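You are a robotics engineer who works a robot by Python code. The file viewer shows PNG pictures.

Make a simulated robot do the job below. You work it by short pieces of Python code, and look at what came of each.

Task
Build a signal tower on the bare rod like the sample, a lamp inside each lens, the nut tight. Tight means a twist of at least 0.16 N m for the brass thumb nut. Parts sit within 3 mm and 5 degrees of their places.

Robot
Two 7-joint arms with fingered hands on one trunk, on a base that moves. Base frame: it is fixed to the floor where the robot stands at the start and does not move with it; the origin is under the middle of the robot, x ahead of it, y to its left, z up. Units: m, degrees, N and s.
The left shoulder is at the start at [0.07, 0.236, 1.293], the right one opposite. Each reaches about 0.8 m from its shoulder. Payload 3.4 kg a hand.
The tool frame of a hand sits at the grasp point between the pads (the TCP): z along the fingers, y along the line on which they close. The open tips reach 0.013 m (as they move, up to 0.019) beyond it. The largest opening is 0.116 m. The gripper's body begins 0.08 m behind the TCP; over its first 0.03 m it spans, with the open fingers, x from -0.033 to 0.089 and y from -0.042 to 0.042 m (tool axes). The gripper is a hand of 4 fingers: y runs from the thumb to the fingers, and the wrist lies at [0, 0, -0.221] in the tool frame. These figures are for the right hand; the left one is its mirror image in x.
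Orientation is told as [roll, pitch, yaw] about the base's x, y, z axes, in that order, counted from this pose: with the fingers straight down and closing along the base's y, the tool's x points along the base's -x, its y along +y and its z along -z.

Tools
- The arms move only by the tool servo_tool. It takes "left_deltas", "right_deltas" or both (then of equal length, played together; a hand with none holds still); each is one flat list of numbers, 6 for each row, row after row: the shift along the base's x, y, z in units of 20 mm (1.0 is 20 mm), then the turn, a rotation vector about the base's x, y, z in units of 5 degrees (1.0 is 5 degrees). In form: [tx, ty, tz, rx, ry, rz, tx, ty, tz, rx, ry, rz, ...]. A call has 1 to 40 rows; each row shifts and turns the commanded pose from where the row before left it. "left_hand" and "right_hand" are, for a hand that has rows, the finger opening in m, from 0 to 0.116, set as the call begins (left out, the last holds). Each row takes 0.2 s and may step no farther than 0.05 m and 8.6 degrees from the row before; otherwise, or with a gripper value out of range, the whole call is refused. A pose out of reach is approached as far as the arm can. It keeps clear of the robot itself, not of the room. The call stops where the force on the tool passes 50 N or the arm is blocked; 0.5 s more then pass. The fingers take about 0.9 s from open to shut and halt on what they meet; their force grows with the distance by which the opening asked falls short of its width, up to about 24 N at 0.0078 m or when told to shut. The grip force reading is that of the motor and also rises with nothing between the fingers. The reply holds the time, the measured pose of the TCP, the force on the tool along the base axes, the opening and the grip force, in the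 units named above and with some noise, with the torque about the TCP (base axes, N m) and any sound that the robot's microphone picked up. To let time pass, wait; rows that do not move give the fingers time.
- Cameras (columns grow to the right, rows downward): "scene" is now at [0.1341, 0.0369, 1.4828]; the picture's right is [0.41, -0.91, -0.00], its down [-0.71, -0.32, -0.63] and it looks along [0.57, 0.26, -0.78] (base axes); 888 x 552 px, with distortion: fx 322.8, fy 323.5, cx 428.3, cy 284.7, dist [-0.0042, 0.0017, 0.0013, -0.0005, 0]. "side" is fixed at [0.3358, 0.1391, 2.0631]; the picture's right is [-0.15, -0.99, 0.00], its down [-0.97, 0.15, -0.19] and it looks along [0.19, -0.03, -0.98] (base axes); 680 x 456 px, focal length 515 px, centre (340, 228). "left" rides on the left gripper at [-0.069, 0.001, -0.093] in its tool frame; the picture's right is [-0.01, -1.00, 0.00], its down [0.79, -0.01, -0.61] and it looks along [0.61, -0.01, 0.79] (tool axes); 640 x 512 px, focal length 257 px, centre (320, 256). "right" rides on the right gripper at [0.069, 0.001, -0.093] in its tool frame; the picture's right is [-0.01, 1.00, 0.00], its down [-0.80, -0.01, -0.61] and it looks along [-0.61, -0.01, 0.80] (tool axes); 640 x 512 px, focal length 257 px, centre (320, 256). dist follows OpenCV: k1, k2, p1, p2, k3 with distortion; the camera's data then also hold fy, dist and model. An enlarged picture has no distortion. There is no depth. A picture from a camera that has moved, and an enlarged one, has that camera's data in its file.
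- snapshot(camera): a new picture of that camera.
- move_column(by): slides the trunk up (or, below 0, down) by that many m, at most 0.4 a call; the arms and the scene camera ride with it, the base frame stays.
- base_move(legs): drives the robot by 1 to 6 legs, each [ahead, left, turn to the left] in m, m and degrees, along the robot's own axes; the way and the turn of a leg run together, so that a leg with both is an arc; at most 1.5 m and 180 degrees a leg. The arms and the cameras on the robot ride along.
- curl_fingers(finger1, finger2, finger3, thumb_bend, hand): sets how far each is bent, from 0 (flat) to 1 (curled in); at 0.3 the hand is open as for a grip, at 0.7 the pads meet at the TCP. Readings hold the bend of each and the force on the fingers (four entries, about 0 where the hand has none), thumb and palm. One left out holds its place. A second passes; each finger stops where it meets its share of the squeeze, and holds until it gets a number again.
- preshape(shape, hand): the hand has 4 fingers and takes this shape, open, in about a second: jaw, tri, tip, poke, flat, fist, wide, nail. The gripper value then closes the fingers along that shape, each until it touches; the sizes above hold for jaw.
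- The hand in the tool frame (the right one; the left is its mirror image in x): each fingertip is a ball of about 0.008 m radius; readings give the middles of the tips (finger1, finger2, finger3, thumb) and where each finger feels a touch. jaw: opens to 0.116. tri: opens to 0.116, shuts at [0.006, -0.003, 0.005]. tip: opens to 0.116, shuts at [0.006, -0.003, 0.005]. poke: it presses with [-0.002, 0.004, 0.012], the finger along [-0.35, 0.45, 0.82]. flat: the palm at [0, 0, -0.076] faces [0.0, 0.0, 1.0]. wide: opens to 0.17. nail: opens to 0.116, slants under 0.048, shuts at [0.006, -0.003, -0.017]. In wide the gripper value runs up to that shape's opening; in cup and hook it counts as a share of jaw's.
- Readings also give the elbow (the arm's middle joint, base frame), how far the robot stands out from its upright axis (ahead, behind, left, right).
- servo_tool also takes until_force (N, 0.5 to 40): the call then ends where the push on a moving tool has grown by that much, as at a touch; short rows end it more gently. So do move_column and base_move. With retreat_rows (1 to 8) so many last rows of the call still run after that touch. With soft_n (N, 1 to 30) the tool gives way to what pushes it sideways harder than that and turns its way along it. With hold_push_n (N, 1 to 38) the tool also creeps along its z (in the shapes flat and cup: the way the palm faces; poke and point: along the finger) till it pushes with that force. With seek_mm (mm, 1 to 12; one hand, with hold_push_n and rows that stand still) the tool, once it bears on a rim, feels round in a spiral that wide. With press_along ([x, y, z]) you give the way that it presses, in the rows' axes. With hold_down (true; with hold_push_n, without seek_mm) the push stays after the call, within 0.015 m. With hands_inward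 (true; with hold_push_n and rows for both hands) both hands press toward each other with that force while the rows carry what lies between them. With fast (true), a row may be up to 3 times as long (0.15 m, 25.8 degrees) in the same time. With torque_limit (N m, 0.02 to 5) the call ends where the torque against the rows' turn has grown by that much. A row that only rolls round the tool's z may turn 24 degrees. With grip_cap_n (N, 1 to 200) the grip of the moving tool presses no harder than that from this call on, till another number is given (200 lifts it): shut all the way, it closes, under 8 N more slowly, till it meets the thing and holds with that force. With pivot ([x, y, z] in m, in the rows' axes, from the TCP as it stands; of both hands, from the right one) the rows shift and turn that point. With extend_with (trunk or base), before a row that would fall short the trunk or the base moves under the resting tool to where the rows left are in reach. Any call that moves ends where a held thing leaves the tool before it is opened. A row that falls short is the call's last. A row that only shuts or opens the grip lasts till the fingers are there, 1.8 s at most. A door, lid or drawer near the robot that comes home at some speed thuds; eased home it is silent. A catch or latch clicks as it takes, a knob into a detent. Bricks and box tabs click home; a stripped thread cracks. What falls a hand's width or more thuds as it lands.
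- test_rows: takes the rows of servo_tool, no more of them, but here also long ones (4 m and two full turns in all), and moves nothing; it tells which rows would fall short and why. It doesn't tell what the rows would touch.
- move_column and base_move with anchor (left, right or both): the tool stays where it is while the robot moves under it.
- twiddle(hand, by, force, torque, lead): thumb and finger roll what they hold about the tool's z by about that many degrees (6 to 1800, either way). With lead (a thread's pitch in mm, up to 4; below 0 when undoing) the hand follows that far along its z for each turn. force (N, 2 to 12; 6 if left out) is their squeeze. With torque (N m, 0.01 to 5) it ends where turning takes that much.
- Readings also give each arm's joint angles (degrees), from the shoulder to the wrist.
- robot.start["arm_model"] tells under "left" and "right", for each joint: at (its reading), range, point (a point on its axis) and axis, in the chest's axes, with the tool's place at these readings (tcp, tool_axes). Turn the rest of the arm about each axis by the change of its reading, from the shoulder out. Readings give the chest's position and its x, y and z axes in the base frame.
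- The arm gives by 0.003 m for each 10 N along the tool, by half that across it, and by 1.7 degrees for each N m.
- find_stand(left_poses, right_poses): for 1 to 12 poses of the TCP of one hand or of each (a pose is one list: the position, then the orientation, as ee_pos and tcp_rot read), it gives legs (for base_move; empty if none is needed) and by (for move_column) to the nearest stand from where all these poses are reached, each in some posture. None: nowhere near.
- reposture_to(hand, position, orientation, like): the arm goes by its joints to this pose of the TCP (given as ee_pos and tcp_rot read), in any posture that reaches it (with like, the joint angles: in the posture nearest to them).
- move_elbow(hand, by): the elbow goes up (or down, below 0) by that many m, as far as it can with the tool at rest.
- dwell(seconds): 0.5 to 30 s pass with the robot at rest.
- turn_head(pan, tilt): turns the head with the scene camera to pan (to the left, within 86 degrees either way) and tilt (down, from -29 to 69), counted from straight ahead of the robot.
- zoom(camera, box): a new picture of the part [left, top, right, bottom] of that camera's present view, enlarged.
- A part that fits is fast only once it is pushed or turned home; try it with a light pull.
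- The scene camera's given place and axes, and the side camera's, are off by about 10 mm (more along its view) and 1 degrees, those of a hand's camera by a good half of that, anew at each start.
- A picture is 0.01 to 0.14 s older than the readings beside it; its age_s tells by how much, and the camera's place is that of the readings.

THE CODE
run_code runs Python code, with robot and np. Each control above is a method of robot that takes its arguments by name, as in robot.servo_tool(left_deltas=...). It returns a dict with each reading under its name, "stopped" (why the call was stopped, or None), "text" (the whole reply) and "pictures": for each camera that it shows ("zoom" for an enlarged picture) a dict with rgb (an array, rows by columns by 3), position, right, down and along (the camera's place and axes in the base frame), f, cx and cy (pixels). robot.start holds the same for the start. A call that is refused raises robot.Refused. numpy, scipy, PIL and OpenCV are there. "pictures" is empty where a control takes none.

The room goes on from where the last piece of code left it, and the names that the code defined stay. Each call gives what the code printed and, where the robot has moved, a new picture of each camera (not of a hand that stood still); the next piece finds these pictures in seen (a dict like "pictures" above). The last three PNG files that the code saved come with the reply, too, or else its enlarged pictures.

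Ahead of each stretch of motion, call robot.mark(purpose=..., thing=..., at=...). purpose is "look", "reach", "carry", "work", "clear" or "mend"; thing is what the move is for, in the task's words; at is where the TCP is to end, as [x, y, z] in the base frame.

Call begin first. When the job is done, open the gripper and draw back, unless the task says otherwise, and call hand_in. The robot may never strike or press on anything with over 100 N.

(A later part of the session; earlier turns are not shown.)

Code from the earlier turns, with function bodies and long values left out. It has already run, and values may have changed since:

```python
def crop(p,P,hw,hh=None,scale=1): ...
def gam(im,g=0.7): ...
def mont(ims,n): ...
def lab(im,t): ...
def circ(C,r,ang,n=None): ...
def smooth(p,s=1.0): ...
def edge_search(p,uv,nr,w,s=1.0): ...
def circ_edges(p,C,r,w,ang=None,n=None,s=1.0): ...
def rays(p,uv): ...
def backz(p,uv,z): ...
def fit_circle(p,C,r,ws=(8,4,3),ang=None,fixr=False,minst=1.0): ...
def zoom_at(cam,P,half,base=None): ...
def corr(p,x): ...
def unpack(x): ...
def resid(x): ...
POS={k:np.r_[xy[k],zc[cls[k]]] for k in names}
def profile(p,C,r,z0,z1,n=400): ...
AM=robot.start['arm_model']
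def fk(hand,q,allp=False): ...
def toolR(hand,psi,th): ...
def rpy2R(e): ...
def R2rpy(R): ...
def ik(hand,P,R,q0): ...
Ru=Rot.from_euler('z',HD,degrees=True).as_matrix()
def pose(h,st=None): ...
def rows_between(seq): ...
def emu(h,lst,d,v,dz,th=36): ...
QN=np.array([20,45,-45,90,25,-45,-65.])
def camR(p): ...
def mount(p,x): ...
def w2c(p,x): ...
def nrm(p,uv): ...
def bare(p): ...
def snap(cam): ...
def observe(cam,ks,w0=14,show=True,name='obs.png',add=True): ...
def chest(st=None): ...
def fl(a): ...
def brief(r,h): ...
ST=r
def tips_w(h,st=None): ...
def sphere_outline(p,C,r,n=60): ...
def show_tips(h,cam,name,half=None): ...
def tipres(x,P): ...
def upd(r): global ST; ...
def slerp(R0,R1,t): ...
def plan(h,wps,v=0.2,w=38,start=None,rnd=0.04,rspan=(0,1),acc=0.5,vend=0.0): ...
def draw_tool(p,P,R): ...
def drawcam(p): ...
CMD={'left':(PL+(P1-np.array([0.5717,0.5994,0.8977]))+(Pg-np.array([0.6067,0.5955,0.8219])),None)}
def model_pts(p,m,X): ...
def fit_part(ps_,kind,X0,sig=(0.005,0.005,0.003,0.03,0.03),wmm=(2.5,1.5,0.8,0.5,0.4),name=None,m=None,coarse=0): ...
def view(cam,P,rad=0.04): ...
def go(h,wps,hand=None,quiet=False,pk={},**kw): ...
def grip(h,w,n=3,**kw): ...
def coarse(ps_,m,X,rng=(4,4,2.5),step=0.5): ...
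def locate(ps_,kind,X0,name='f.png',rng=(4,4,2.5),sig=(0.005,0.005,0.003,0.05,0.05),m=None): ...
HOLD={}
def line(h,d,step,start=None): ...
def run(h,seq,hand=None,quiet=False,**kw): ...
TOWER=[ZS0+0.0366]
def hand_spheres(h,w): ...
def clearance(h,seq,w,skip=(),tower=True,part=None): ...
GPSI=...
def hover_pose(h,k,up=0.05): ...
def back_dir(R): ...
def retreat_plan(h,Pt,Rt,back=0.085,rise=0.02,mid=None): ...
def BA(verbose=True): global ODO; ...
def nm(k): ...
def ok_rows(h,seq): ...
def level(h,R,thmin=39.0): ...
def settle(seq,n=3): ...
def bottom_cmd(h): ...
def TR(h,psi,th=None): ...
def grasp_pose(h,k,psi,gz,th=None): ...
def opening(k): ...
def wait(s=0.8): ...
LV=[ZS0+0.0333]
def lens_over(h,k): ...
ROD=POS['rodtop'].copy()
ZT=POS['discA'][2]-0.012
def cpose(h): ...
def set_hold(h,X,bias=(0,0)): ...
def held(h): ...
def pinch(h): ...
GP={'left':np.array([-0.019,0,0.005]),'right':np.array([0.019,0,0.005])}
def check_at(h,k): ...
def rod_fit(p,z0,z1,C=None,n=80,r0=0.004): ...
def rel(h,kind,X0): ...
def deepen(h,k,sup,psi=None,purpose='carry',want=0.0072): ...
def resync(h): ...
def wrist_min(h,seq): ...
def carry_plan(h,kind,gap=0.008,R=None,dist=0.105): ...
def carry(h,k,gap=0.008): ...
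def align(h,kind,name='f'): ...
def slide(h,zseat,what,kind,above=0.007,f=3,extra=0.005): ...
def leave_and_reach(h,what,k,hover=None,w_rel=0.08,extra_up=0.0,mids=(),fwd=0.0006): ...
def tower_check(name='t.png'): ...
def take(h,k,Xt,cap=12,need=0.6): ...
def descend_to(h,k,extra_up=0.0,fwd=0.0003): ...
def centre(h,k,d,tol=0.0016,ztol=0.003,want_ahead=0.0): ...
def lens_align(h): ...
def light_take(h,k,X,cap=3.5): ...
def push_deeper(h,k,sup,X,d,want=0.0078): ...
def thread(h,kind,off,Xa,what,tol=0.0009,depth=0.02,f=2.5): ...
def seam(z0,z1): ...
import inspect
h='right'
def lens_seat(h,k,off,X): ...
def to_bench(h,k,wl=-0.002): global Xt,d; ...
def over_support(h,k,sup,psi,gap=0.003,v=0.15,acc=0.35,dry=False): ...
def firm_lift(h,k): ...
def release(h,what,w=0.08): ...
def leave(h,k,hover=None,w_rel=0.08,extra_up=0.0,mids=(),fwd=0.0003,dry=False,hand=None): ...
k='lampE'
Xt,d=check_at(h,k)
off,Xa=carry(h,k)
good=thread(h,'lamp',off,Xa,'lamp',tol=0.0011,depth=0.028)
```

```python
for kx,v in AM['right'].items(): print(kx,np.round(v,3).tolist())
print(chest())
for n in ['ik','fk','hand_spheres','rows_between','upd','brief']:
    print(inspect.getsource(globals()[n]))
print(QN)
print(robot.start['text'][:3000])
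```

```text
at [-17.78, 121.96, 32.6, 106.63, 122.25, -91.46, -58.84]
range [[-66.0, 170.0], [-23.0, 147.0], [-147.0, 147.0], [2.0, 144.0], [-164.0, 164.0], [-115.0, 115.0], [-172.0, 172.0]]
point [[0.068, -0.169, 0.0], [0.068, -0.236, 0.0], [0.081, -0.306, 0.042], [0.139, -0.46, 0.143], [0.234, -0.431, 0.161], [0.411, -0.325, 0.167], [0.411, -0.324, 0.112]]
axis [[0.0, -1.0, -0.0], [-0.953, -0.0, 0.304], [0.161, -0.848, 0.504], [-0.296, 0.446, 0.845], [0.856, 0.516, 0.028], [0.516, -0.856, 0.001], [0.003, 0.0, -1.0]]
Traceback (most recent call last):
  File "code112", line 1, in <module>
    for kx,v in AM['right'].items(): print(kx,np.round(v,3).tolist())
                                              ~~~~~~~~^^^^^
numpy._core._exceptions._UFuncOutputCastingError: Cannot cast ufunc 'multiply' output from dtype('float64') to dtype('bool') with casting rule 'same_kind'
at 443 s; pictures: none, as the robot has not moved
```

```python
for kx,v in list(AM['right'].items())[4:]: print(kx,v)
print(chest())
print(QN)
print({k_:v for k_,v in ST.items() if k_ not in('pictures','text')})
```

```text
slides [False, False, False, False, False, False, False]
tcp [0.4116, -0.3245, -0.0545]
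tool_axes [[-1.0, 0.0013, -0.0026], [0.0013, 1.0, 0.0002], [0.0026, 0.0002, -1.0]]
(array([0.1643, 0.2546, 1.2457]), array([[ 0.9761, -0.2172,  0.0016],
       [ 0.2172,  0.9761,  0.002 ],
       [-0.002 , -0.0016,  1.    ]]))
[ 20.  45. -45.  90.  25. -45. -65.]
{'stopped': "stopped in row 6 (right hand): the force on the tool changed by as much as was asked; the commanded pose now lies on the row's line, as far along as the tool got", 'time_s': 443.1, 'left_ee_pos': [0.537, 0.7764, 0.8504], 'left_tcp_rot': [0.1, 44.0, -172.7], 'left_wrist_force': [-0.1, -0.7, -0.3], 'left_wrist_torque': [-0.01, -0.01, 0.0], 'left_width': 0.0816, 'left_finger_force': 0.1, 'left_shape': 'jaw', 'left_bend': [0.42, 0.43, 0.43, 0.42], 'left_finger forces': [0.0, 0.0, 0.1, 0.1, 0.1, 0.0], 'left_fingertips': [[-0.0193, 0.0481, 0.0049], [0.0191, 0.048, 0.0051], [0.0196, -0.0481, 0.0056], [-0.0182, -0.0477, 0.0049]], 'left_joint angles': [39.1, 85.9, -81.7, 103.4, 13.7, -14.2, -17.6], 'left_elbow': [0.1546, 0.7715, 1.2122], 'right_ee_pos': [0.6054, 0.3958, 1.0155], 'right_tcp_rot': [-0.1, -42.4, 54.1], 'right_wrist_force': [-1.0, 2.5, 1.1], 'right_wrist_torque': [0.03, -0.01, -0.03], 'right_width': 0.0116, 'right_finger_force': 11.4, 'right_shape': 'jaw', 'right_bend': [0.63, 0.71, 0.71, 0.65], 'right_finger forces': [13.0, 0.0, 0.1, 0.0, 11.4, 0.0], 'right_fingertips': [[0.0188, 0.0185, 0.004], [-0.0196, 0.0058, 0.0039], [-0.0186, -0.0051, 0.0035], [0.0185, -0.0161, 0.0054]], 'right_touch': [[0.019, 0.0128, 0.0044], None, None, [0.018, -0.0116, 0.0047]], 'right_joint angles': [95.7, 29.9, -107.9, 120.5, 45.7, -51.3, -21.5], 'right_elbow': [0.5517, -0.02, 1.2622], "right joints allow a turn about the tool's z of": [260.0, -220.0], 'trunk travel left (down, up)': [-0.753, 0.187], 'robot x, y, heading':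 [0.1601, 0.2535, 12.6], 'stands out': [0.513, 0.263, 0.567, 0.412], 'chest position': [0.1643, 0.2546, 1.2457], 'chest axes': [[0.9761, 0.2172, -0.002], [-0.2172, 0.9761, -0.0016], [0.0016, 0.002, 1.0]], 'head pan, tilt': [24.1, 50.9], 'stopped in row 6 (right hand)': "the force on the tool changed by as much as was asked; the commanded pose now lies on the row's line, as far along as the tool got"}
at 443 s; pictures: none, as the robot has not moved
```

```python
def topR(az):
    a=np.radians(az); x=np.array([np.cos(a),np.sin(a),0]); z=np.array([0,0,-1.]); return np.stack([x,np.cross(z,x),z],1)
cp,cR=chest()
def ikb(h,P,R,q0): 
    q,e,m=ik(h,cR.T@(P-cp),cR.T@R,np.array(q0,float)); return q.round(0),round(e,2),round(m,0),(cp+cR@fk(h,q,True)[2][3]).round(3)
q0=ST['right_joint angles']
for az in(-140,-110,-80,-50):
    R=topR(az); P=np.r_[POS['nut'][:2],ZT+0.011]-R@GP['right']; print('nut',az,*ikb('right',P,R,q0))
for az in(60,12,-60,-120,-180,-240):
    R=topR(az); P=ROD+[0,0,0.011]-R@GP['right']; q0_=list(q0); q0_[6]=np.clip(-100-az,-160,160); print('rod',az,*ikb('right',P,R,q0_))
```

```text
nut -140 [  50.   42.  -66.   40.   74.  -65. -123.] 0.0 38.0 [ 0.489 -0.083  1.112]
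nut -110 [  51.   45.  -72.   46.   78.  -63. -148.] 0.0 24.0 [ 0.486 -0.095  1.118]
nut -80 [  60.   50.  -95.   54.   90.  -56. -172.] 5.71 0.0 [ 0.49  -0.111  1.146]
nut -50 [  87.   50. -142.   77.   90.  -35. -172.] 58.29 0.0 [ 0.509 -0.114  1.214]
rod 60 [ 110.   11. -101.   88.  -70.   84.  -64.] 0.0 31.0 [0.541 0.071 1.334]
rod 12 [  94.   11.  -83.  100.   90.  -97. -172.] 65.76 0.0 [0.554 0.075 1.267]
rod -60 [ 104.    5.  -95.   80.  104.  -89. -123.] 0.0 26.0 [0.542 0.103 1.309]
rod -120 [104.   4. -96.  75. 104. -89. -67.] 0.0 26.0 [0.541 0.106 1.308]
rod -180 [104.   7. -96.  77. 104. -89.  -8.] 0.0 26.0 [0.545 0.091 1.309]
rod -240 [105.  11. -97.  84. 105. -88.  54.] 0.0 27.0 [0.547 0.072 1.314]
at 443 s; pictures: none, as the robot has not moved
```

```python
h='right'; AZ0=-140
Rg=topR(AZ0); Pg=np.r_[POS['nut'][:2],ZT+0.011]-Rg@GP[h]; end=Pg+[0,0,0.06]; P,R=CMD[h]
ok=False
for back,rise in((0.08,0.01),(0.085,0.0),(0.075,-0.01),(0.085,-0.03)):
    w1=P+back_dir(R)*back+[0,0,rise]; L=back+np.linalg.norm(end-w1)
    seq=plan(h,[(w1,None),(end,Rg)],start=CMD[h],v=0.17,rspan=(0.8*back/L,1),rnd=0.03,acc=0.35)
    c=clearance(h,seq,0.08); wm=wrist_min(h,seq); print('  wrist',round(wm,3))
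    if c>0.004 and wm>0.262 and ok_rows(h,seq+[(Pg,Rg)]): ok=True; break
if ok:
    release(h,'lamp')
    robot.mark(purpose='reach',thing='brass thumb nut',at=fl(end)); r=run(h,seq)
    h='left'; k='red'
    Xt,d=descend_to(h,k)
```

```text
clear [('tower', 17), ('rod', 22), ('nut', 57), ('foot', 220)]
  wrist 0.266
  test: every row is in reach
   tips [[0.0196, 0.0476, 0.0036], [-0.0197, 0.0474, 0.0048], [-0.0185, -0.047, 0.0052], [0.0193, -0.048, 0.0054]] [0.1, 0.1, 0.1, 0.1, 0.0, 0.0]
t 449.5 stop: None | P [0.7631, -0.0771, 0.8139] rpy [-0.3, -0.2, 39.8] F [-0.6, 0.7, -0.4] T [0.01, 0.01, 0.02] w 0.0803 gf 0.0 q [79.7, 51.4, -119.0, 57.0, 106.1, -55.2, -114.9]
   err mm [ 1.1 -2.5 -0.4] deg [-0.1  -0.35 -0.2 ]
  clear [('red', 11), ('cap', 70), ('buzz', 227), ('discC', 276)]
  test: every row is in reach
t 451.3 stop: None | P [0.5358, 0.7751, 0.7819] rpy [0.0, 44.1, -172.8] F [-0.2, 1.1, 0.5] T [0.04, 0.02, 0.02] w 0.0816 gf 0.1 q [24.5, 74.7, -72.1, 90.3, -10.4, -11.1, 1.6]
   err mm [ 0.3 -0.8  1.8] deg [ 0.01 -0.1  -0.3 ]
  fit lens [0.5244 0.7737 0.7372] from guess mm [-0.7 -0.8 -1.1] tilt [0.01 0.  ] inl 183 191
  pinch-part: ahead 1.1 left -2.5 up 24.7
at 452 s; pictures: scene, right, left, side, f0.png
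```

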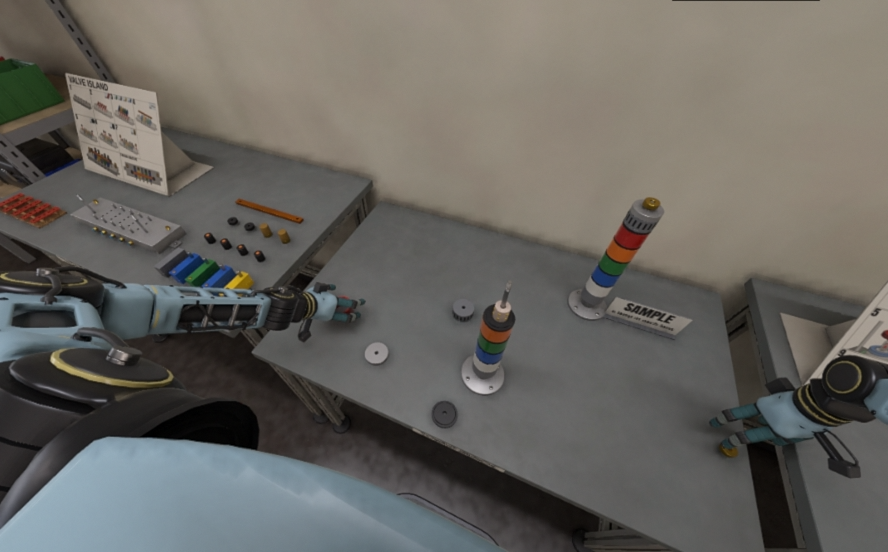

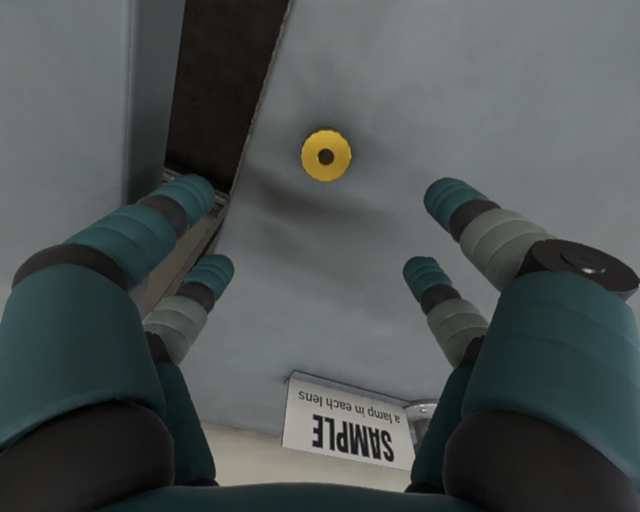

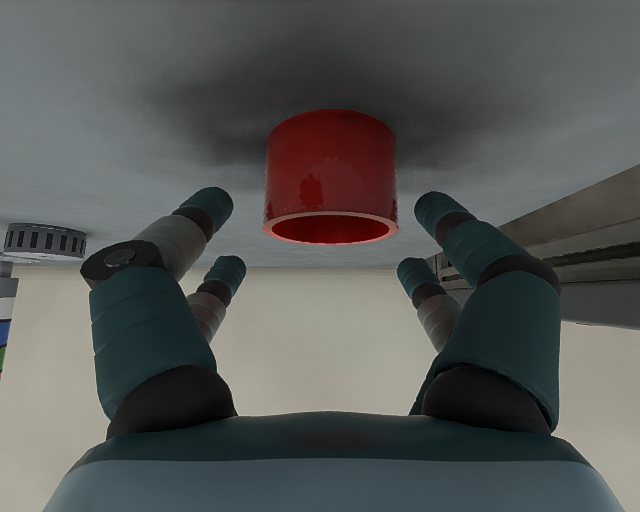

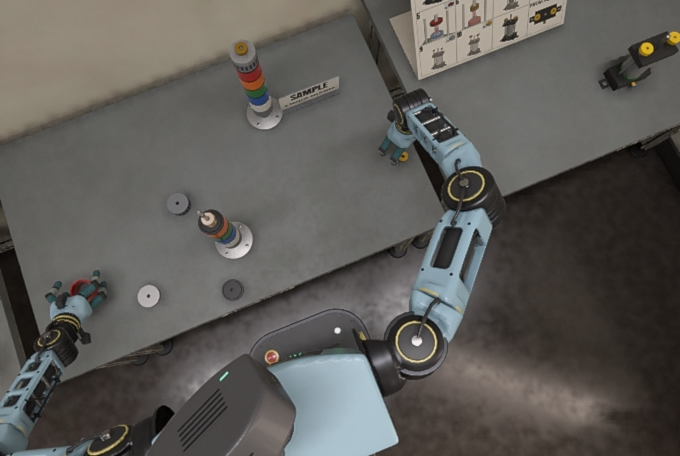

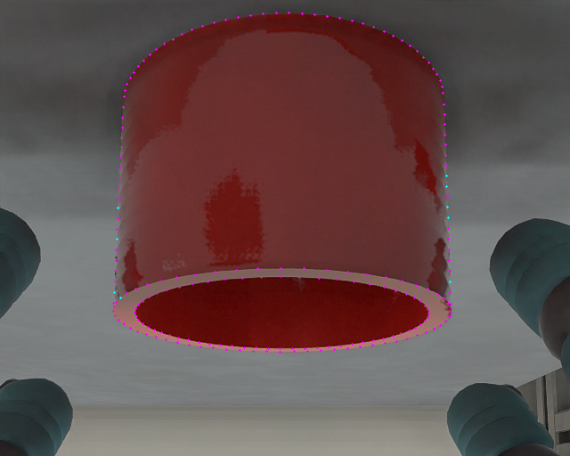

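```python
src=inspect.getsource(lens_align)
src=src.replace("Xh[2]+0.058,min(Xh[2]+0.085,ROD[2]-0.02)","min(Xh[2]+0.058,ROD[2]-0.034),min(Xh[2]+0.085,ROD[2]-0.019)")
exec(src)
Xt,d=centre(h,k,d)
X=take(h,k,Xt)
if lens_over(h,k): off,X=lens_align(h); print((off*1000).round(2))
```

```text
fit lens [0.5238 0.7748 0.7381] from guess mm [-1.3  0.3 -0.2] tilt [0.03 0.03] inl 189 192
  pinch-part: ahead 0.8 left 1.1 up 24.9
   tips [[-0.019, 0.0363, 0.0048], [0.0192, 0.0223, 0.0046], [0.0188, -0.0241, 0.0057], [-0.0186, -0.0328, 0.0051]] [0.7, 0.0, 0.0, 0.0, 0.7, 0.1]
  forces [11.6, 0.0, 0.0, 0.0, 11.6, 0.0] gf 11.7 F [-0.06, -0.27, -0.46] tips [-0.0183, 0.0352, 0.005] [-0.0191, -0.0314, 0.004]
  fit lens [0.5234 0.7736 0.7385] from guess mm [-1.1 -0.4  0.3] tilt [ 0.25 -0.17] inl 186 192
  pinch-part [ 1.1  0.4 25.1]
  lean 43.9
  clear [('rod', 13), ('cap', 80), ('tower', 98), ('buzz', 222)]
  test: every row is in reach
  wrist 0.278
t 462.2 stop: None | P [0.61, 0.3864, 1.1228] rpy [0.6, 44.1, 150.6] F [-0.4, 0.2, 0.4] T [0.01, -0.03, -0.02] w 0.031 gf 12.2 q [75.2, 47.9, -67.4, 129.7, 62.9, -69.5, -51.1]
   err mm [2.1 2.2 0.3] deg [-0.27 -0.12 -0.32]
  fit lens [0.5999 0.3884 1.0801] from guess mm [ 0.5 -0.2  0. ] tilt [-0.26 -0.33] inl 176 184
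  lean 43.7
t 464.2 stop: None | P [0.608, 0.3843, 1.0283] rpy [0.5, 44.1, 150.6] F [0.2, 0.8, -0.5] T [-0.02, 0.03, 0.03] w 0.031 gf 12.0 q [63.7, 49.5, -75.0, 129.5, 46.7, -60.3, -49.6]
   err mm [ 0.5  0.  -1.1] deg [-0.26 -0.34 -0.25]
  fit lens [0.5975 0.3872 0.9866] from guess mm [-0.1  0.1  0. ] tilt [-0.2  -0.27] inl 183 188
  lens-rod lat 0.93 (r 3.961 sd 0.06) lens-stack lat -0.27 (r 27.71 sd 0.10) | range pose 0.99 rod 0.21 stack 0.63 | gap 7.3
[ 0.7  -0.02]
at 465 s; pictures: scene, left, side, f0.png, f1.png
```

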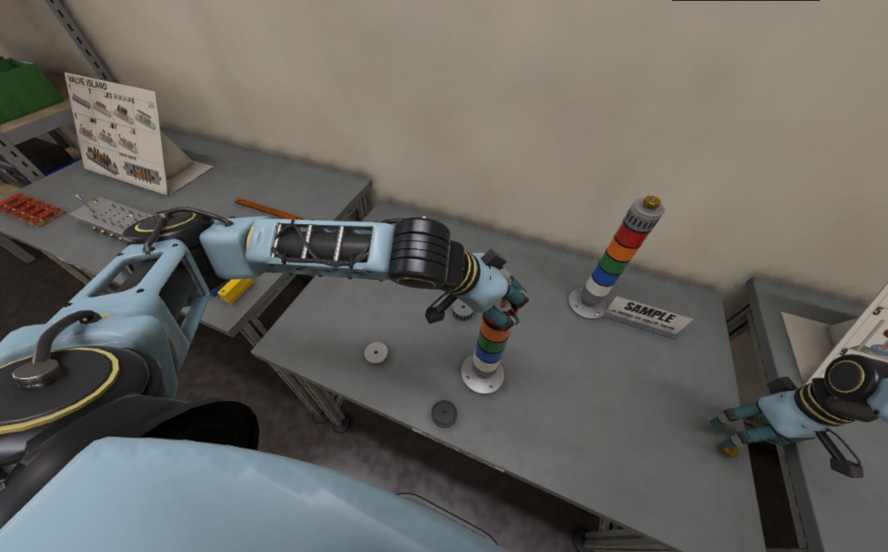

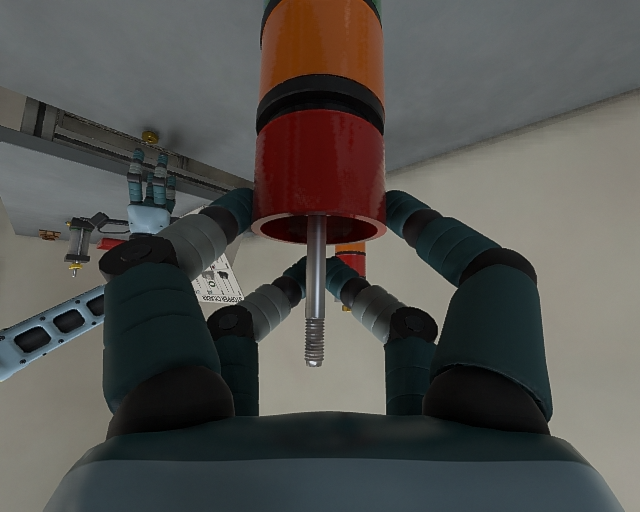

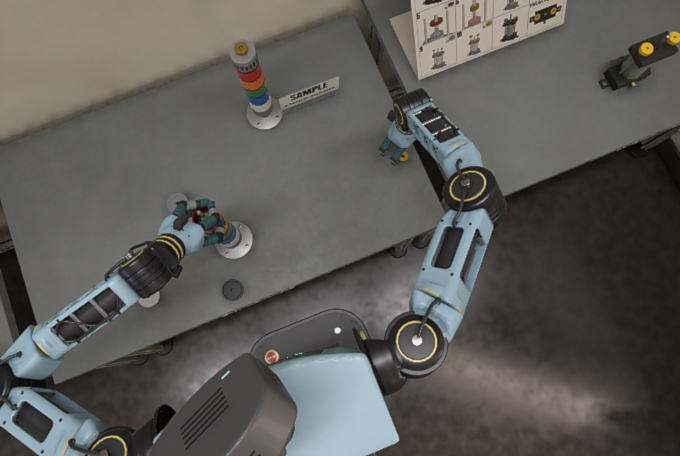

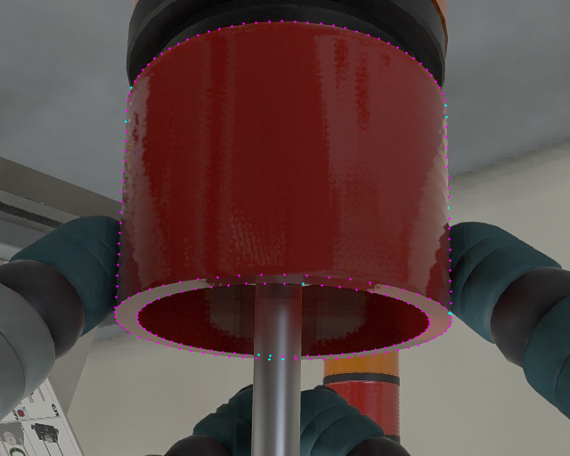

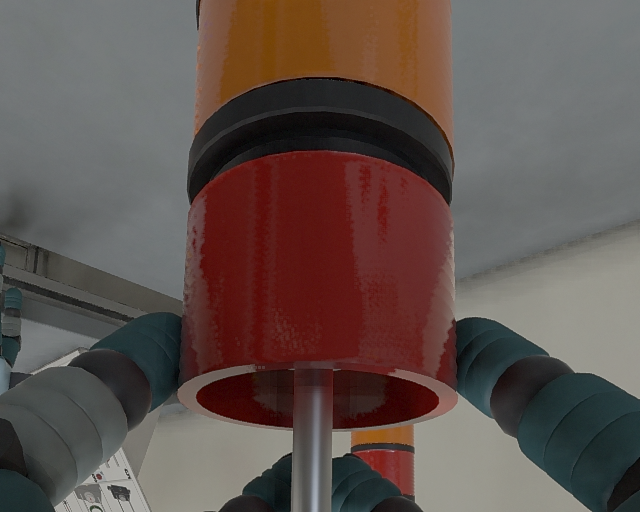

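```python
off,X=lens_seat(h,k,off,X)
```

```text
t 467.5 stop: stopped in row 10 (left hand): the force on the tool changed by as much as was asked; the commanded pose now lies on the row's line, as far along as the tool got | P [0.6082, 0.3866, 1.022] rpy [0.6, 44.1, 150.5] F [0.4, -0.2, 0.7] T [-0.02, -0.03, 0.01] w 0.031 gf 11.6 q [62.8, 49.6, -75.5, 129.1, 45.7, -59.5, -49.8]
   err mm [1.4 2.3 5.9] deg [-0.32 -0.31 -0.42]
  mean F [-0.15, -0.16, 1.23]
  fit lens [0.5962 0.3894 0.9795] from guess mm [-0.1  0.2  0.2] tilt [0.14 0.12] inl 180 185
  lens-rod lat 1.62 (r 3.995 sd 0.05) lens-stack lat 0.16 (r 27.94 sd 0.09) | range pose -1.25 rod -1.10 stack -0.71 | gap 0.2
  edges below lens bottom mm [(np.float64(-6.3), 3.6), (np.float64(-5.6), 44.8), (np.float64(0.0), 40.5)]
at 468 s; pictures: scene, left, side, f0.png, f1.png
```

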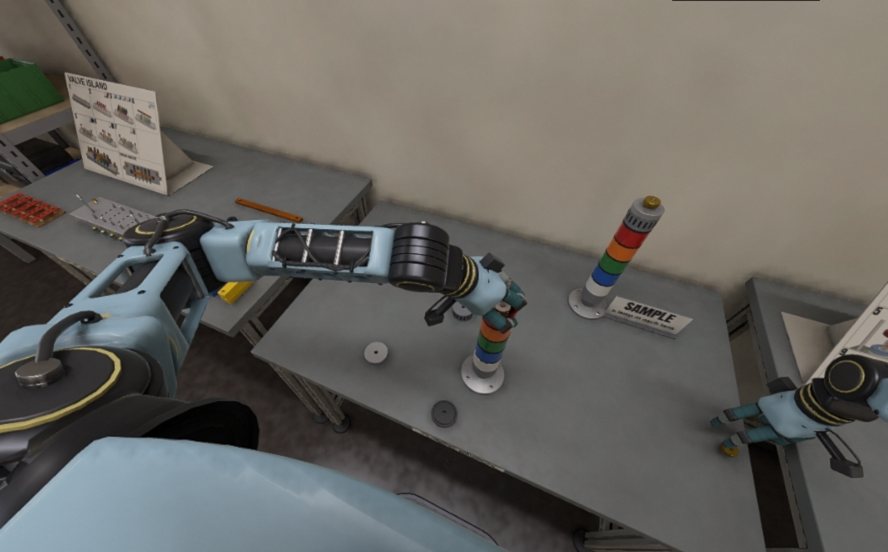

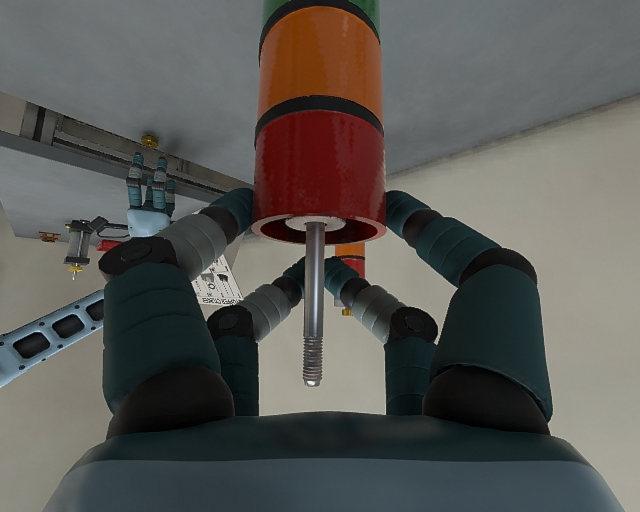

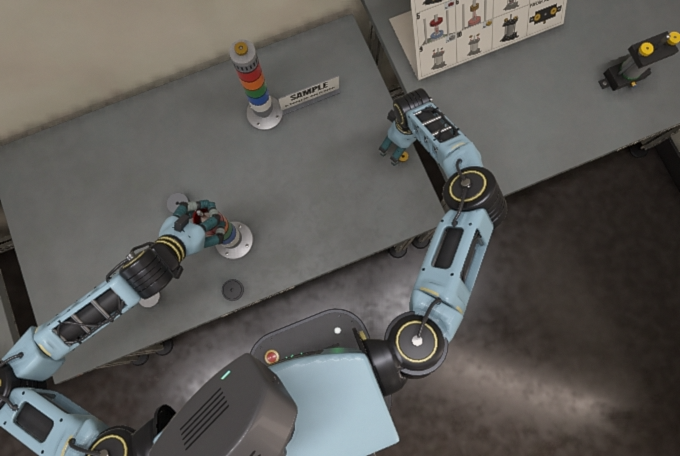

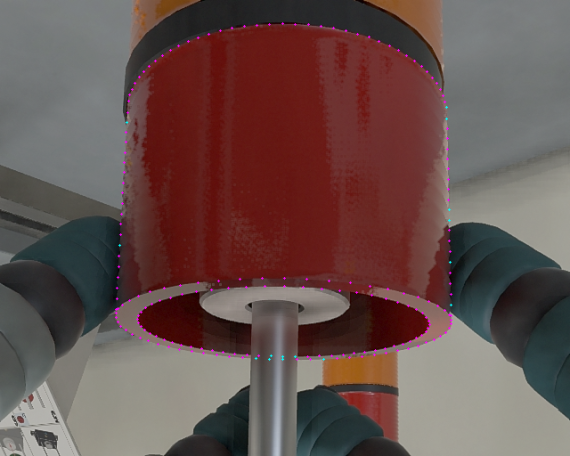

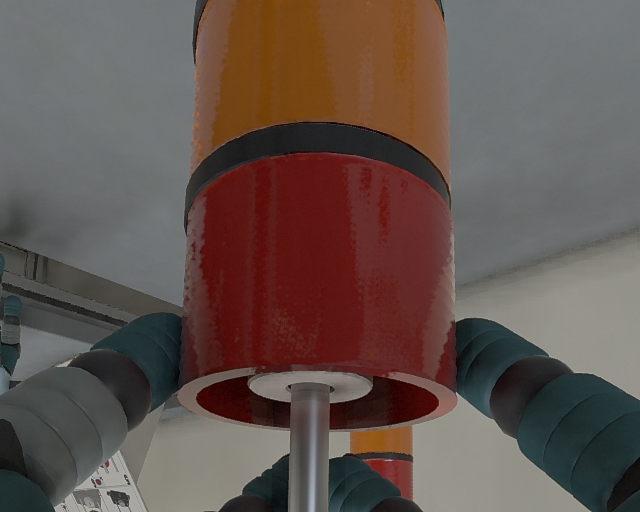

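```python
TOWER[0]=LV[0]+0.036
k='discC'; seq=None
for mids in([],[(-0.04,0.09,0.90)],[(-0.035,0.09,0.87)]):
    try:
        seq=leave(h,k,extra_up=0.0035,mids=mids,dry=True); break
    except RuntimeError as e: print(e)
if seq is not None:
    release(h,'red lens')
    r=leave(h,k,extra_up=0.0035,mids=mids); wait(0.5); Xt,d=check_at(h,k)
```

```text
clear [('tower', 9), ('discC', 11), ('rod', 24), ('foot', 41)]
  wrist 0.233
  clear [('tower', 9), ('discC', 11), ('rod', 24), ('foot', 41)]
  wrist 0.231
  clear [('tower', 9), ('discC', 11), ('rod', 24), ('foot', 41)]
  wrist 0.243
  clear [('tower', 9), ('discC', 11), ('rod', 24), ('foot', 41)]
  wrist 0.225
  clear [('tower', 9), ('discC', 11), ('rod', 24), ('foot', 41)]
  wrist 0.245
no path
  clear [('tower', 9), ('discC', 11), ('rod', 24), ('foot', 41)]
  wrist 0.238
  clear [('tower', 9), ('discC', 11), ('rod', 24), ('foot', 41)]
  wrist 0.234
  clear [('tower', 9), ('discC', 11), ('rod', 24), ('foot', 41)]
  wrist 0.25
  clear [('tower', 9), ('discC', 11), ('rod', 24), ('foot', 41)]
  wrist 0.229
  clear [('tower', 9), ('discC', 11), ('rod', 24), ('foot', 41)]
  wrist 0.248
no path
  clear [('tower', 9), ('discC', 11), ('rod', 24), ('foot', 41)]
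  wrist 0.24
  clear [('tower', 9), ('discC', 11), ('rod', 24), ('foot', 41)]
  wrist 0.234
  clear [('tower', 9), ('discC', 11), ('rod', 24), ('foot', 41)]
  wrist 0.249
  clear [('tower', 9), ('discC', 11), ('rod', 24), ('foot', 41)]
  wrist 0.228
  clear [('tower', 9), ('discC', 11), ('rod', 24), ('foot', 41)]
  wrist 0.249
no path
at 468 s; pictures: none, as the robot has not moved
```

```python
import io,contextlib
def quietly(f,*a,**kw):
    with contextlib.redirect_stdout(io.StringIO()): return f(*a,**kw)
q=np.array(ST['left_joint angles']); print(wrist_min(h,[CMD[h]]))
for q4 in(130,135,140,144):
    q[3]=q4; pts=fk(h,q,True)[2]; print(q4,np.linalg.norm(fk(h,q)[0]+fk(h,q)[1]@np.array([0,0,-0.221])-pts[1]).round(3))
Pg,Rg=grasp_pose(h,k,GPSI[k],0.0135); Pg=Pg-back_dir(Rg)*0.0003; P,R=CMD[h]; res=[]
for back in(0.065,0.075):
  for rise in(-0.03,-0.05,-0.07):
    for mid in([],[(-0.03,0.08,0.88)],[(-0.045,0.07,0.88)]):
        w1=P+back_dir(R)*back+[0,0,rise]
        wp=[(w1,None)]+[(np.r_[ROD[:2],0]+Ru@np.array(m),None) for m in mid]+[(Pg+[0,0,0.04],None),(Pg,Rg)]
        seq=plan(h,wp,start=CMD[h],v=0.15,rspan=(0.2,0.85),rnd=0.025,acc=0.35)
        c=quietly(clearance,h,seq,0.08); wm=wrist_min(h,seq); res.append((back,rise,mid,c,wm,seq)); print(back,rise,mid,round(c*1000),round(wm,3))
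```

```text
0.30419295403451385
130 0.297
135 0.275
140 0.253
144 0.235
0.065 -0.03 [] 9 0.258
0.065 -0.03 [(-0.03, 0.08, 0.88)] 9 0.263
0.065 -0.03 [(-0.045, 0.07, 0.88)] 9 0.262
0.065 -0.05 [] 9 0.267
0.065 -0.05 [(-0.03, 0.08, 0.88)] 9 0.269
0.065 -0.05 [(-0.045, 0.07, 0.88)] 9 0.269
0.065 -0.07 [] 9 0.276
0.065 -0.07 [(-0.03, 0.08, 0.88)] 9 0.277
0.065 -0.07 [(-0.045, 0.07, 0.88)] 9 0.277
0.075 -0.03 [] 9 0.251
0.075 -0.03 [(-0.03, 0.08, 0.88)] 9 0.255
0.075 -0.03 [(-0.045, 0.07, 0.88)] 9 0.254
0.075 -0.05 [] 9 0.26
0.075 -0.05 [(-0.03, 0.08, 0.88)] 9 0.262
0.075 -0.05 [(-0.045, 0.07, 0.88)] 9 0.262
0.075 -0.07 [] 9 0.269
0.075 -0.07 [(-0.03, 0.08, 0.88)] 9 0.271
0.075 -0.07 [(-0.045, 0.07, 0.88)] 9 0.271
at 468 s; pictures: none, as the robot has not moved
```

```python
seq=[x for x in res if x[0]==0.065 and x[1]==-0.07 and x[2]==[]][0][5]
if clearance(h,seq,0.08)>0.005 and ok_rows(h,seq):
    release(h,'red lens')
    robot.mark(purpose='reach',thing=nm(k),at=fl(Pg)); r=run(h,seq); wait(0.5); Xt,d=check_at(h,k)
```

```text
clear [('tower', 9), ('discC', 11), ('rod', 24), ('foot', 41)]
  test: every row is in reach
   tips [[-0.0188, 0.0497, 0.0054], [0.0194, 0.0483, 0.0048], [0.019, -0.0487, 0.0053], [-0.0184, -0.0501, 0.0049]] [0.0, 0.1, 0.1, 0.0, 0.1, 0.0]
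t 472.5 stop: None | P [0.4779, 0.4022, 0.7677] rpy [0.2, 44.1, 147.5] F [0.4, 0.1, -0.4] T [0.02, 0.02, 0.02] w 0.0806 gf 0.0 q [22.3, 53.6, -85.0, 115.0, -10.4, -31.4, -33.4]
   err mm [ 0.6  1.6 -0.9] deg [-0.17 -0.01 -0.14]
  fit disc [0.4687 0.4048 0.7378] from guess mm [ 0.2 -1.5 -0.5] tilt [0.04 0.07] inl 161 193
  pinch-part: ahead -0.8 left 2.0 up 11.9
at 473 s; pictures: scene, left, side, f0.png
```

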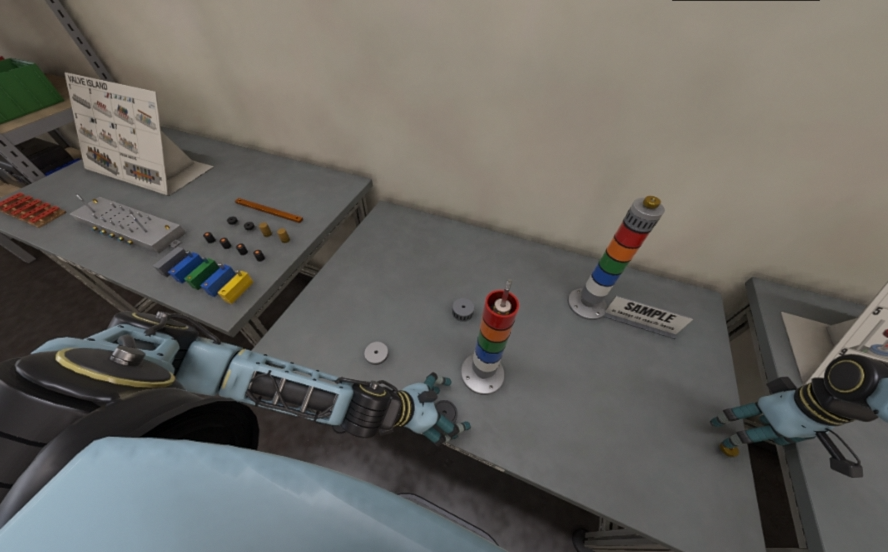

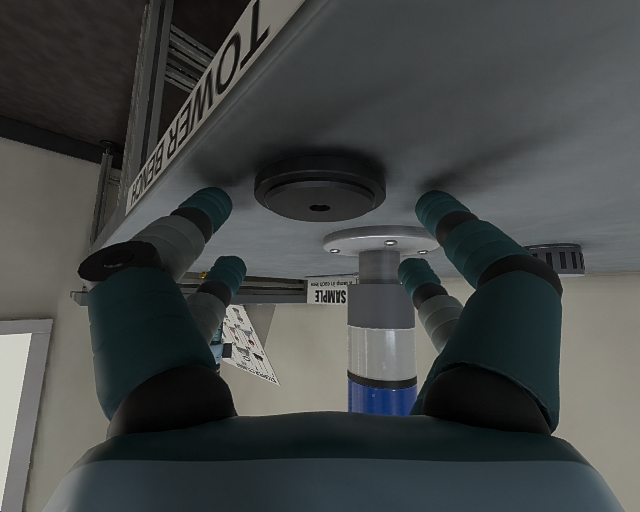

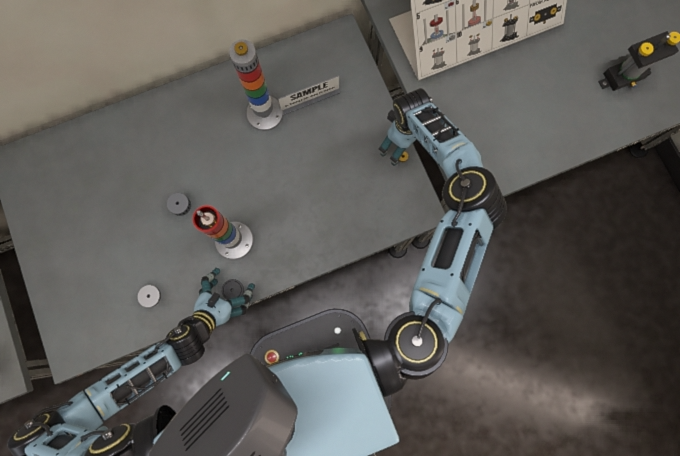

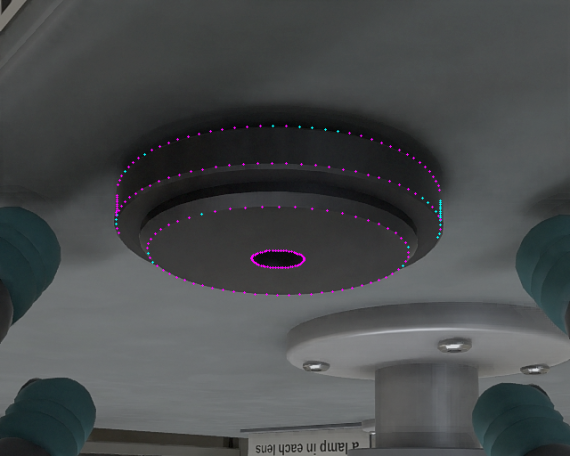

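```python
X,d=to_bench(h,k,wl=0.002)
b=-back_dir(CMD[h][1])
if abs(d@b)<0.0013 and d[2]<0.0115: 
    X,d=light_take(h,k,X); print('depth',(HOLD[h][0]@HOLD[h][1]*1000).round(2))
```

```text
fit disc [0.4688 0.4047 0.7377] from guess mm [ 0.3 -1.5 -0.6] tilt [0.04 0.06] inl 163 194
  pinch-part: ahead -0.9 left 2.0 up 11.9
t 474.9 stop: stopped in row 7 (left hand): the force on the tool changed by as much as was asked; the commanded pose now lies on the row's line, as far along as the tool got | P [0.4788, 0.4022, 0.7647] rpy [0.3, 44.1, 147.4] F [0.3, 0.5, 1.3] T [0.02, 0.01, -0.02] w 0.0802 gf 0.0 q [22.2, 53.1, -85.0, 114.4, -10.6, -31.4, -33.4]
   err mm [0.4 2.2 2.6] deg [-0.24  0.03 -0.31]
  mean F [0.61, -0.02, 1.92]
  fit disc [0.4673 0.4061 0.7389] from guess mm [-1.4  1.3  1.1] tilt [0.33 0.56] inl 179 201
  pinch-part: ahead 1.66 left 0.47 up 10.30 in tool [-26.45   1.08  10.65]
   [[-0.0184, 0.0485, 0.0049], [0.0194, 0.0483, 0.0048], [0.019, -0.0487, 0.0053], [-0.0178, -0.0472, 0.0039]] [0.6, 0.0, 0.0, 0.0, 1.0, 0.1] [[-0.0232, 0.0527, 0.0136], None, None, [-0.0229, -0.0527, 0.0126]] [0.1, -0.3, 2.0]
at 475 s; pictures: scene, side, f0.png
```

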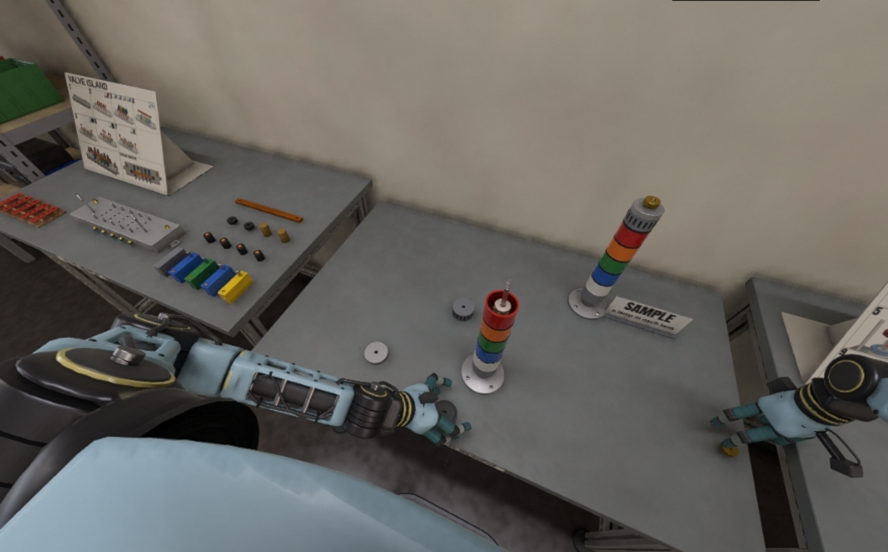

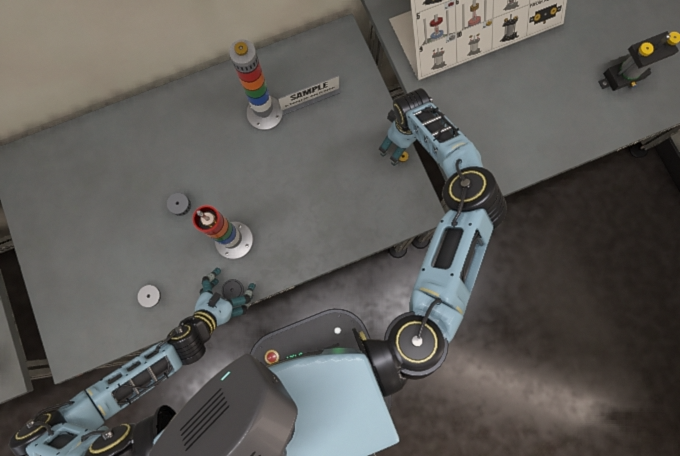

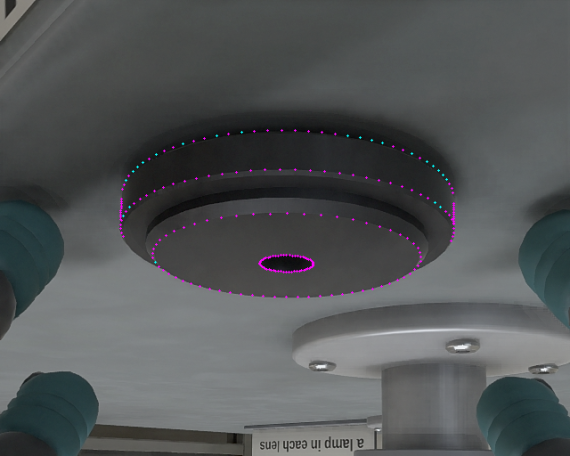

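```python
X,d=light_take(h,k,X); print('depth',(HOLD[h][0]@HOLD[h][1]*1000).round(2))
seq=over_support(h,k,'cap',-30,gap=0.004,dry=True); print(len(seq),[( (p+R@HOLD[h][0]-[0,0,ZT])*1000).round(0).tolist() for p,R in seq], wrist_min(h,seq))
```

```text
tips [[-0.0189, 0.039, 0.0049], [0.0191, 0.0361, 0.0048], [0.0186, -0.0362, 0.005], [-0.0179, -0.037, 0.0042]] [1.2, 0.1, 0.1, 0.0, 1.3, 0.1]
  t 478.9 gf 3.4 [0.06, 0.16, 1.38]
  fit disc [0.4688 0.4052 0.7379] from guess mm [ 1.5 -0.9 -1. ] tilt [0.29 0.24] inl 174 201
  pinch-part: ahead 0.52 left 0.24 up 10.35 in tool [-26.36   2.75  11.94]
   [[-0.0198, 0.0356, 0.0048], [0.0195, 0.0064, 0.0044], [0.0182, -0.0058, 0.0036], [-0.0178, -0.0305, 0.0049]] [2.4, 0.0, 0.0, 0.0, 3.0, 0.1] [[-0.0195, 0.0306, 0.0072], None, None, [-0.0199, -0.0267, 0.0072]] [0.7, -0.9, 1.5]
depth -26.94
  lean 44.3
  clear [('cap', 4), ('foot', 44), ('tower', 54), ('rod', 78)]
  test: every row is in reach
12 [[468.0, 403.0, -0.0], [468.0, 403.0, 6.0], [469.0, 418.0, 15.0], [471.0, 444.0, 16.0], [474.0, 470.0, 18.0], [476.0, 495.0, 20.0], [478.0, 521.0, 22.0], [481.0, 547.0, 24.0], [483.0, 573.0, 25.0], [485.0, 600.0, 25.0], [487.0, 617.0, 22.0], [487.0, 618.0, 16.0]] 0.3490618029250537
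at 479 s; pictures: scene, left, side, f0.png
```

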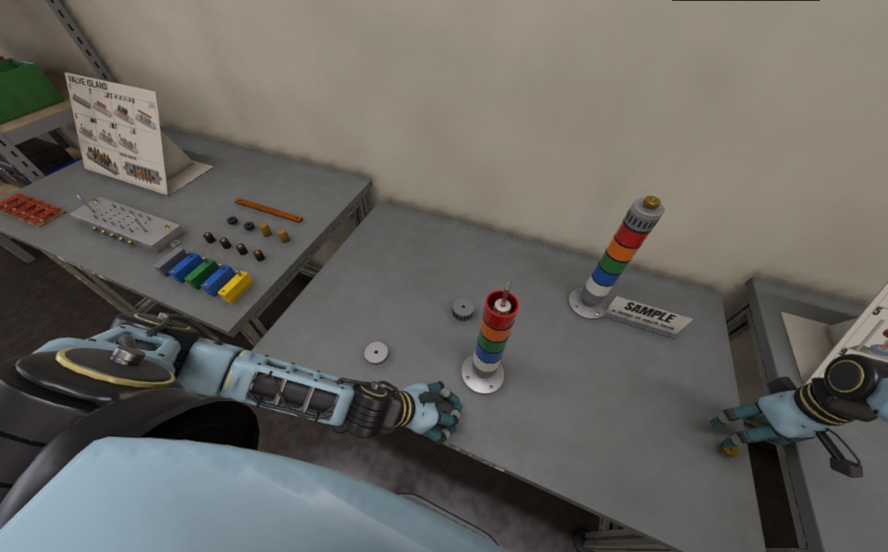

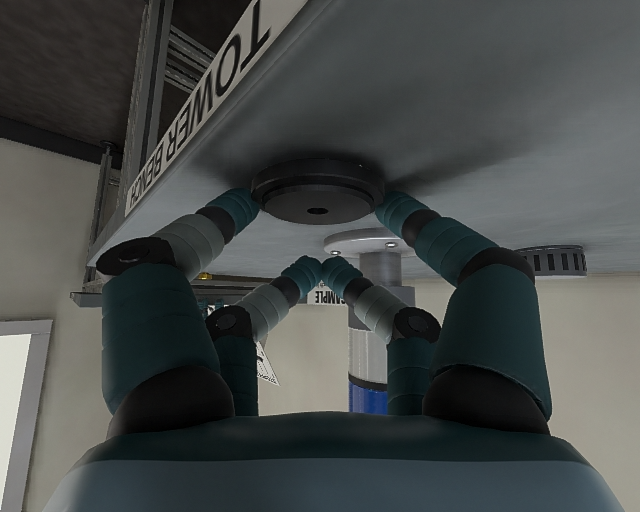

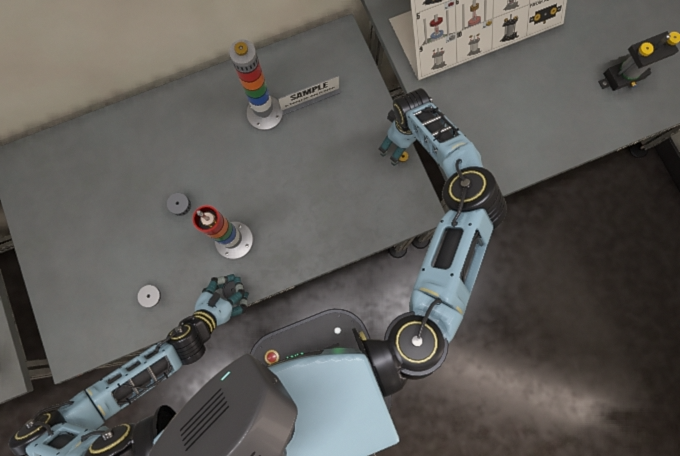

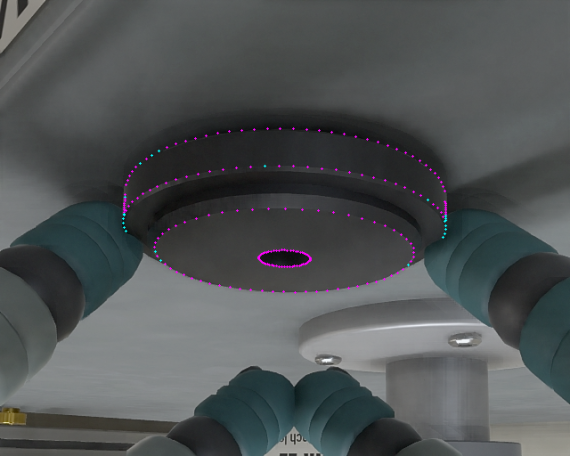

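```python
X,d=over_support(h,k,'cap',-30,gap=0.004)
if np.linalg.norm(X[:2]-POS['cap'][:2])<0.006:
    X,d=push_deeper(h,k,'cap',X,d,want=0.008)
```

```text
lean 44.3
  clear [('cap', 4), ('foot', 44), ('tower', 54), ('rod', 78)]
  test: every row is in reach
t 482.2 stop: None | P [0.5006, 0.6171, 0.7817] rpy [0.4, 44.2, 162.6] F [0.1, -0.2, -0.9] T [0.04, -0.03, -0.03] w 0.0314 gf 3.1 q [16.2, 75.6, -70.0, 107.8, -13.9, -10.6, -15.1]
   err mm [ 2.6 -0.7  0.5] deg [ 0.04  0.1  -0.18]
  fit disc [0.4883 0.6176 0.754 ] from guess mm [-0.4 -0.1 -0.3] tilt [-0.31 -1.01] inl 155 181
  pinch-part: ahead 0.42 left 0.26 up 10.98 in tool [-26.79   3.    11.95]
   [[-0.0198, 0.0352, 0.0043], [0.0195, 0.0064, 0.0044], [0.0182, -0.0058, 0.0036], [-0.0179, -0.0296, 0.0044]] [2.9, 0.0, 0.0, 0.0, 2.9, 0.0] [[-0.0188, 0.0301, 0.0055], None, None, [-0.0192, -0.0241, 0.0052]] [0.1, -0.2, -0.9]
  drift in hand [-0.43  0.25  0.01] over support [ 1.2 -0.6  3.7]
t 483.4 stop: None | P [0.5001, 0.6176, 0.7752] rpy [0.4, 44.2, 162.6] F [0.4, 0.2, 2.9] T [0.0, 0.0, -0.02] w 0.0314 gf 1.8 q [15.0, 74.4, -69.2, 106.3, -15.1, -10.1, -14.6]
   err mm [ 2.1 -0.2  1.7] deg [ 0.04  0.1  -0.18]
  mean F [0.16, 0.28, 2.22]
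  fit disc [0.4899 0.6164 0.7496] from guess mm [ 1.6 -1.2 -0.7] tilt [-0.04  0.02] inl 161 180
  pinch-part: ahead -0.78 left -0.31 up 6.85 in tool [-23.21   2.75  10.56]
   [[-0.0201, 0.0358, 0.0058], [0.0195, 0.0064, 0.0044], [0.0182, -0.0058, 0.0036], [-0.0179, -0.0296, 0.0044]] [2.2, 0.0, 0.0, 0.1, 2.4, 0.0] [[-0.0179, 0.0292, 0.005], None, None, [-0.0187, -0.0236, 0.0039]] [0.3, 0.2, 3.2]
at 484 s; pictures: scene, left, side, f0.png
```

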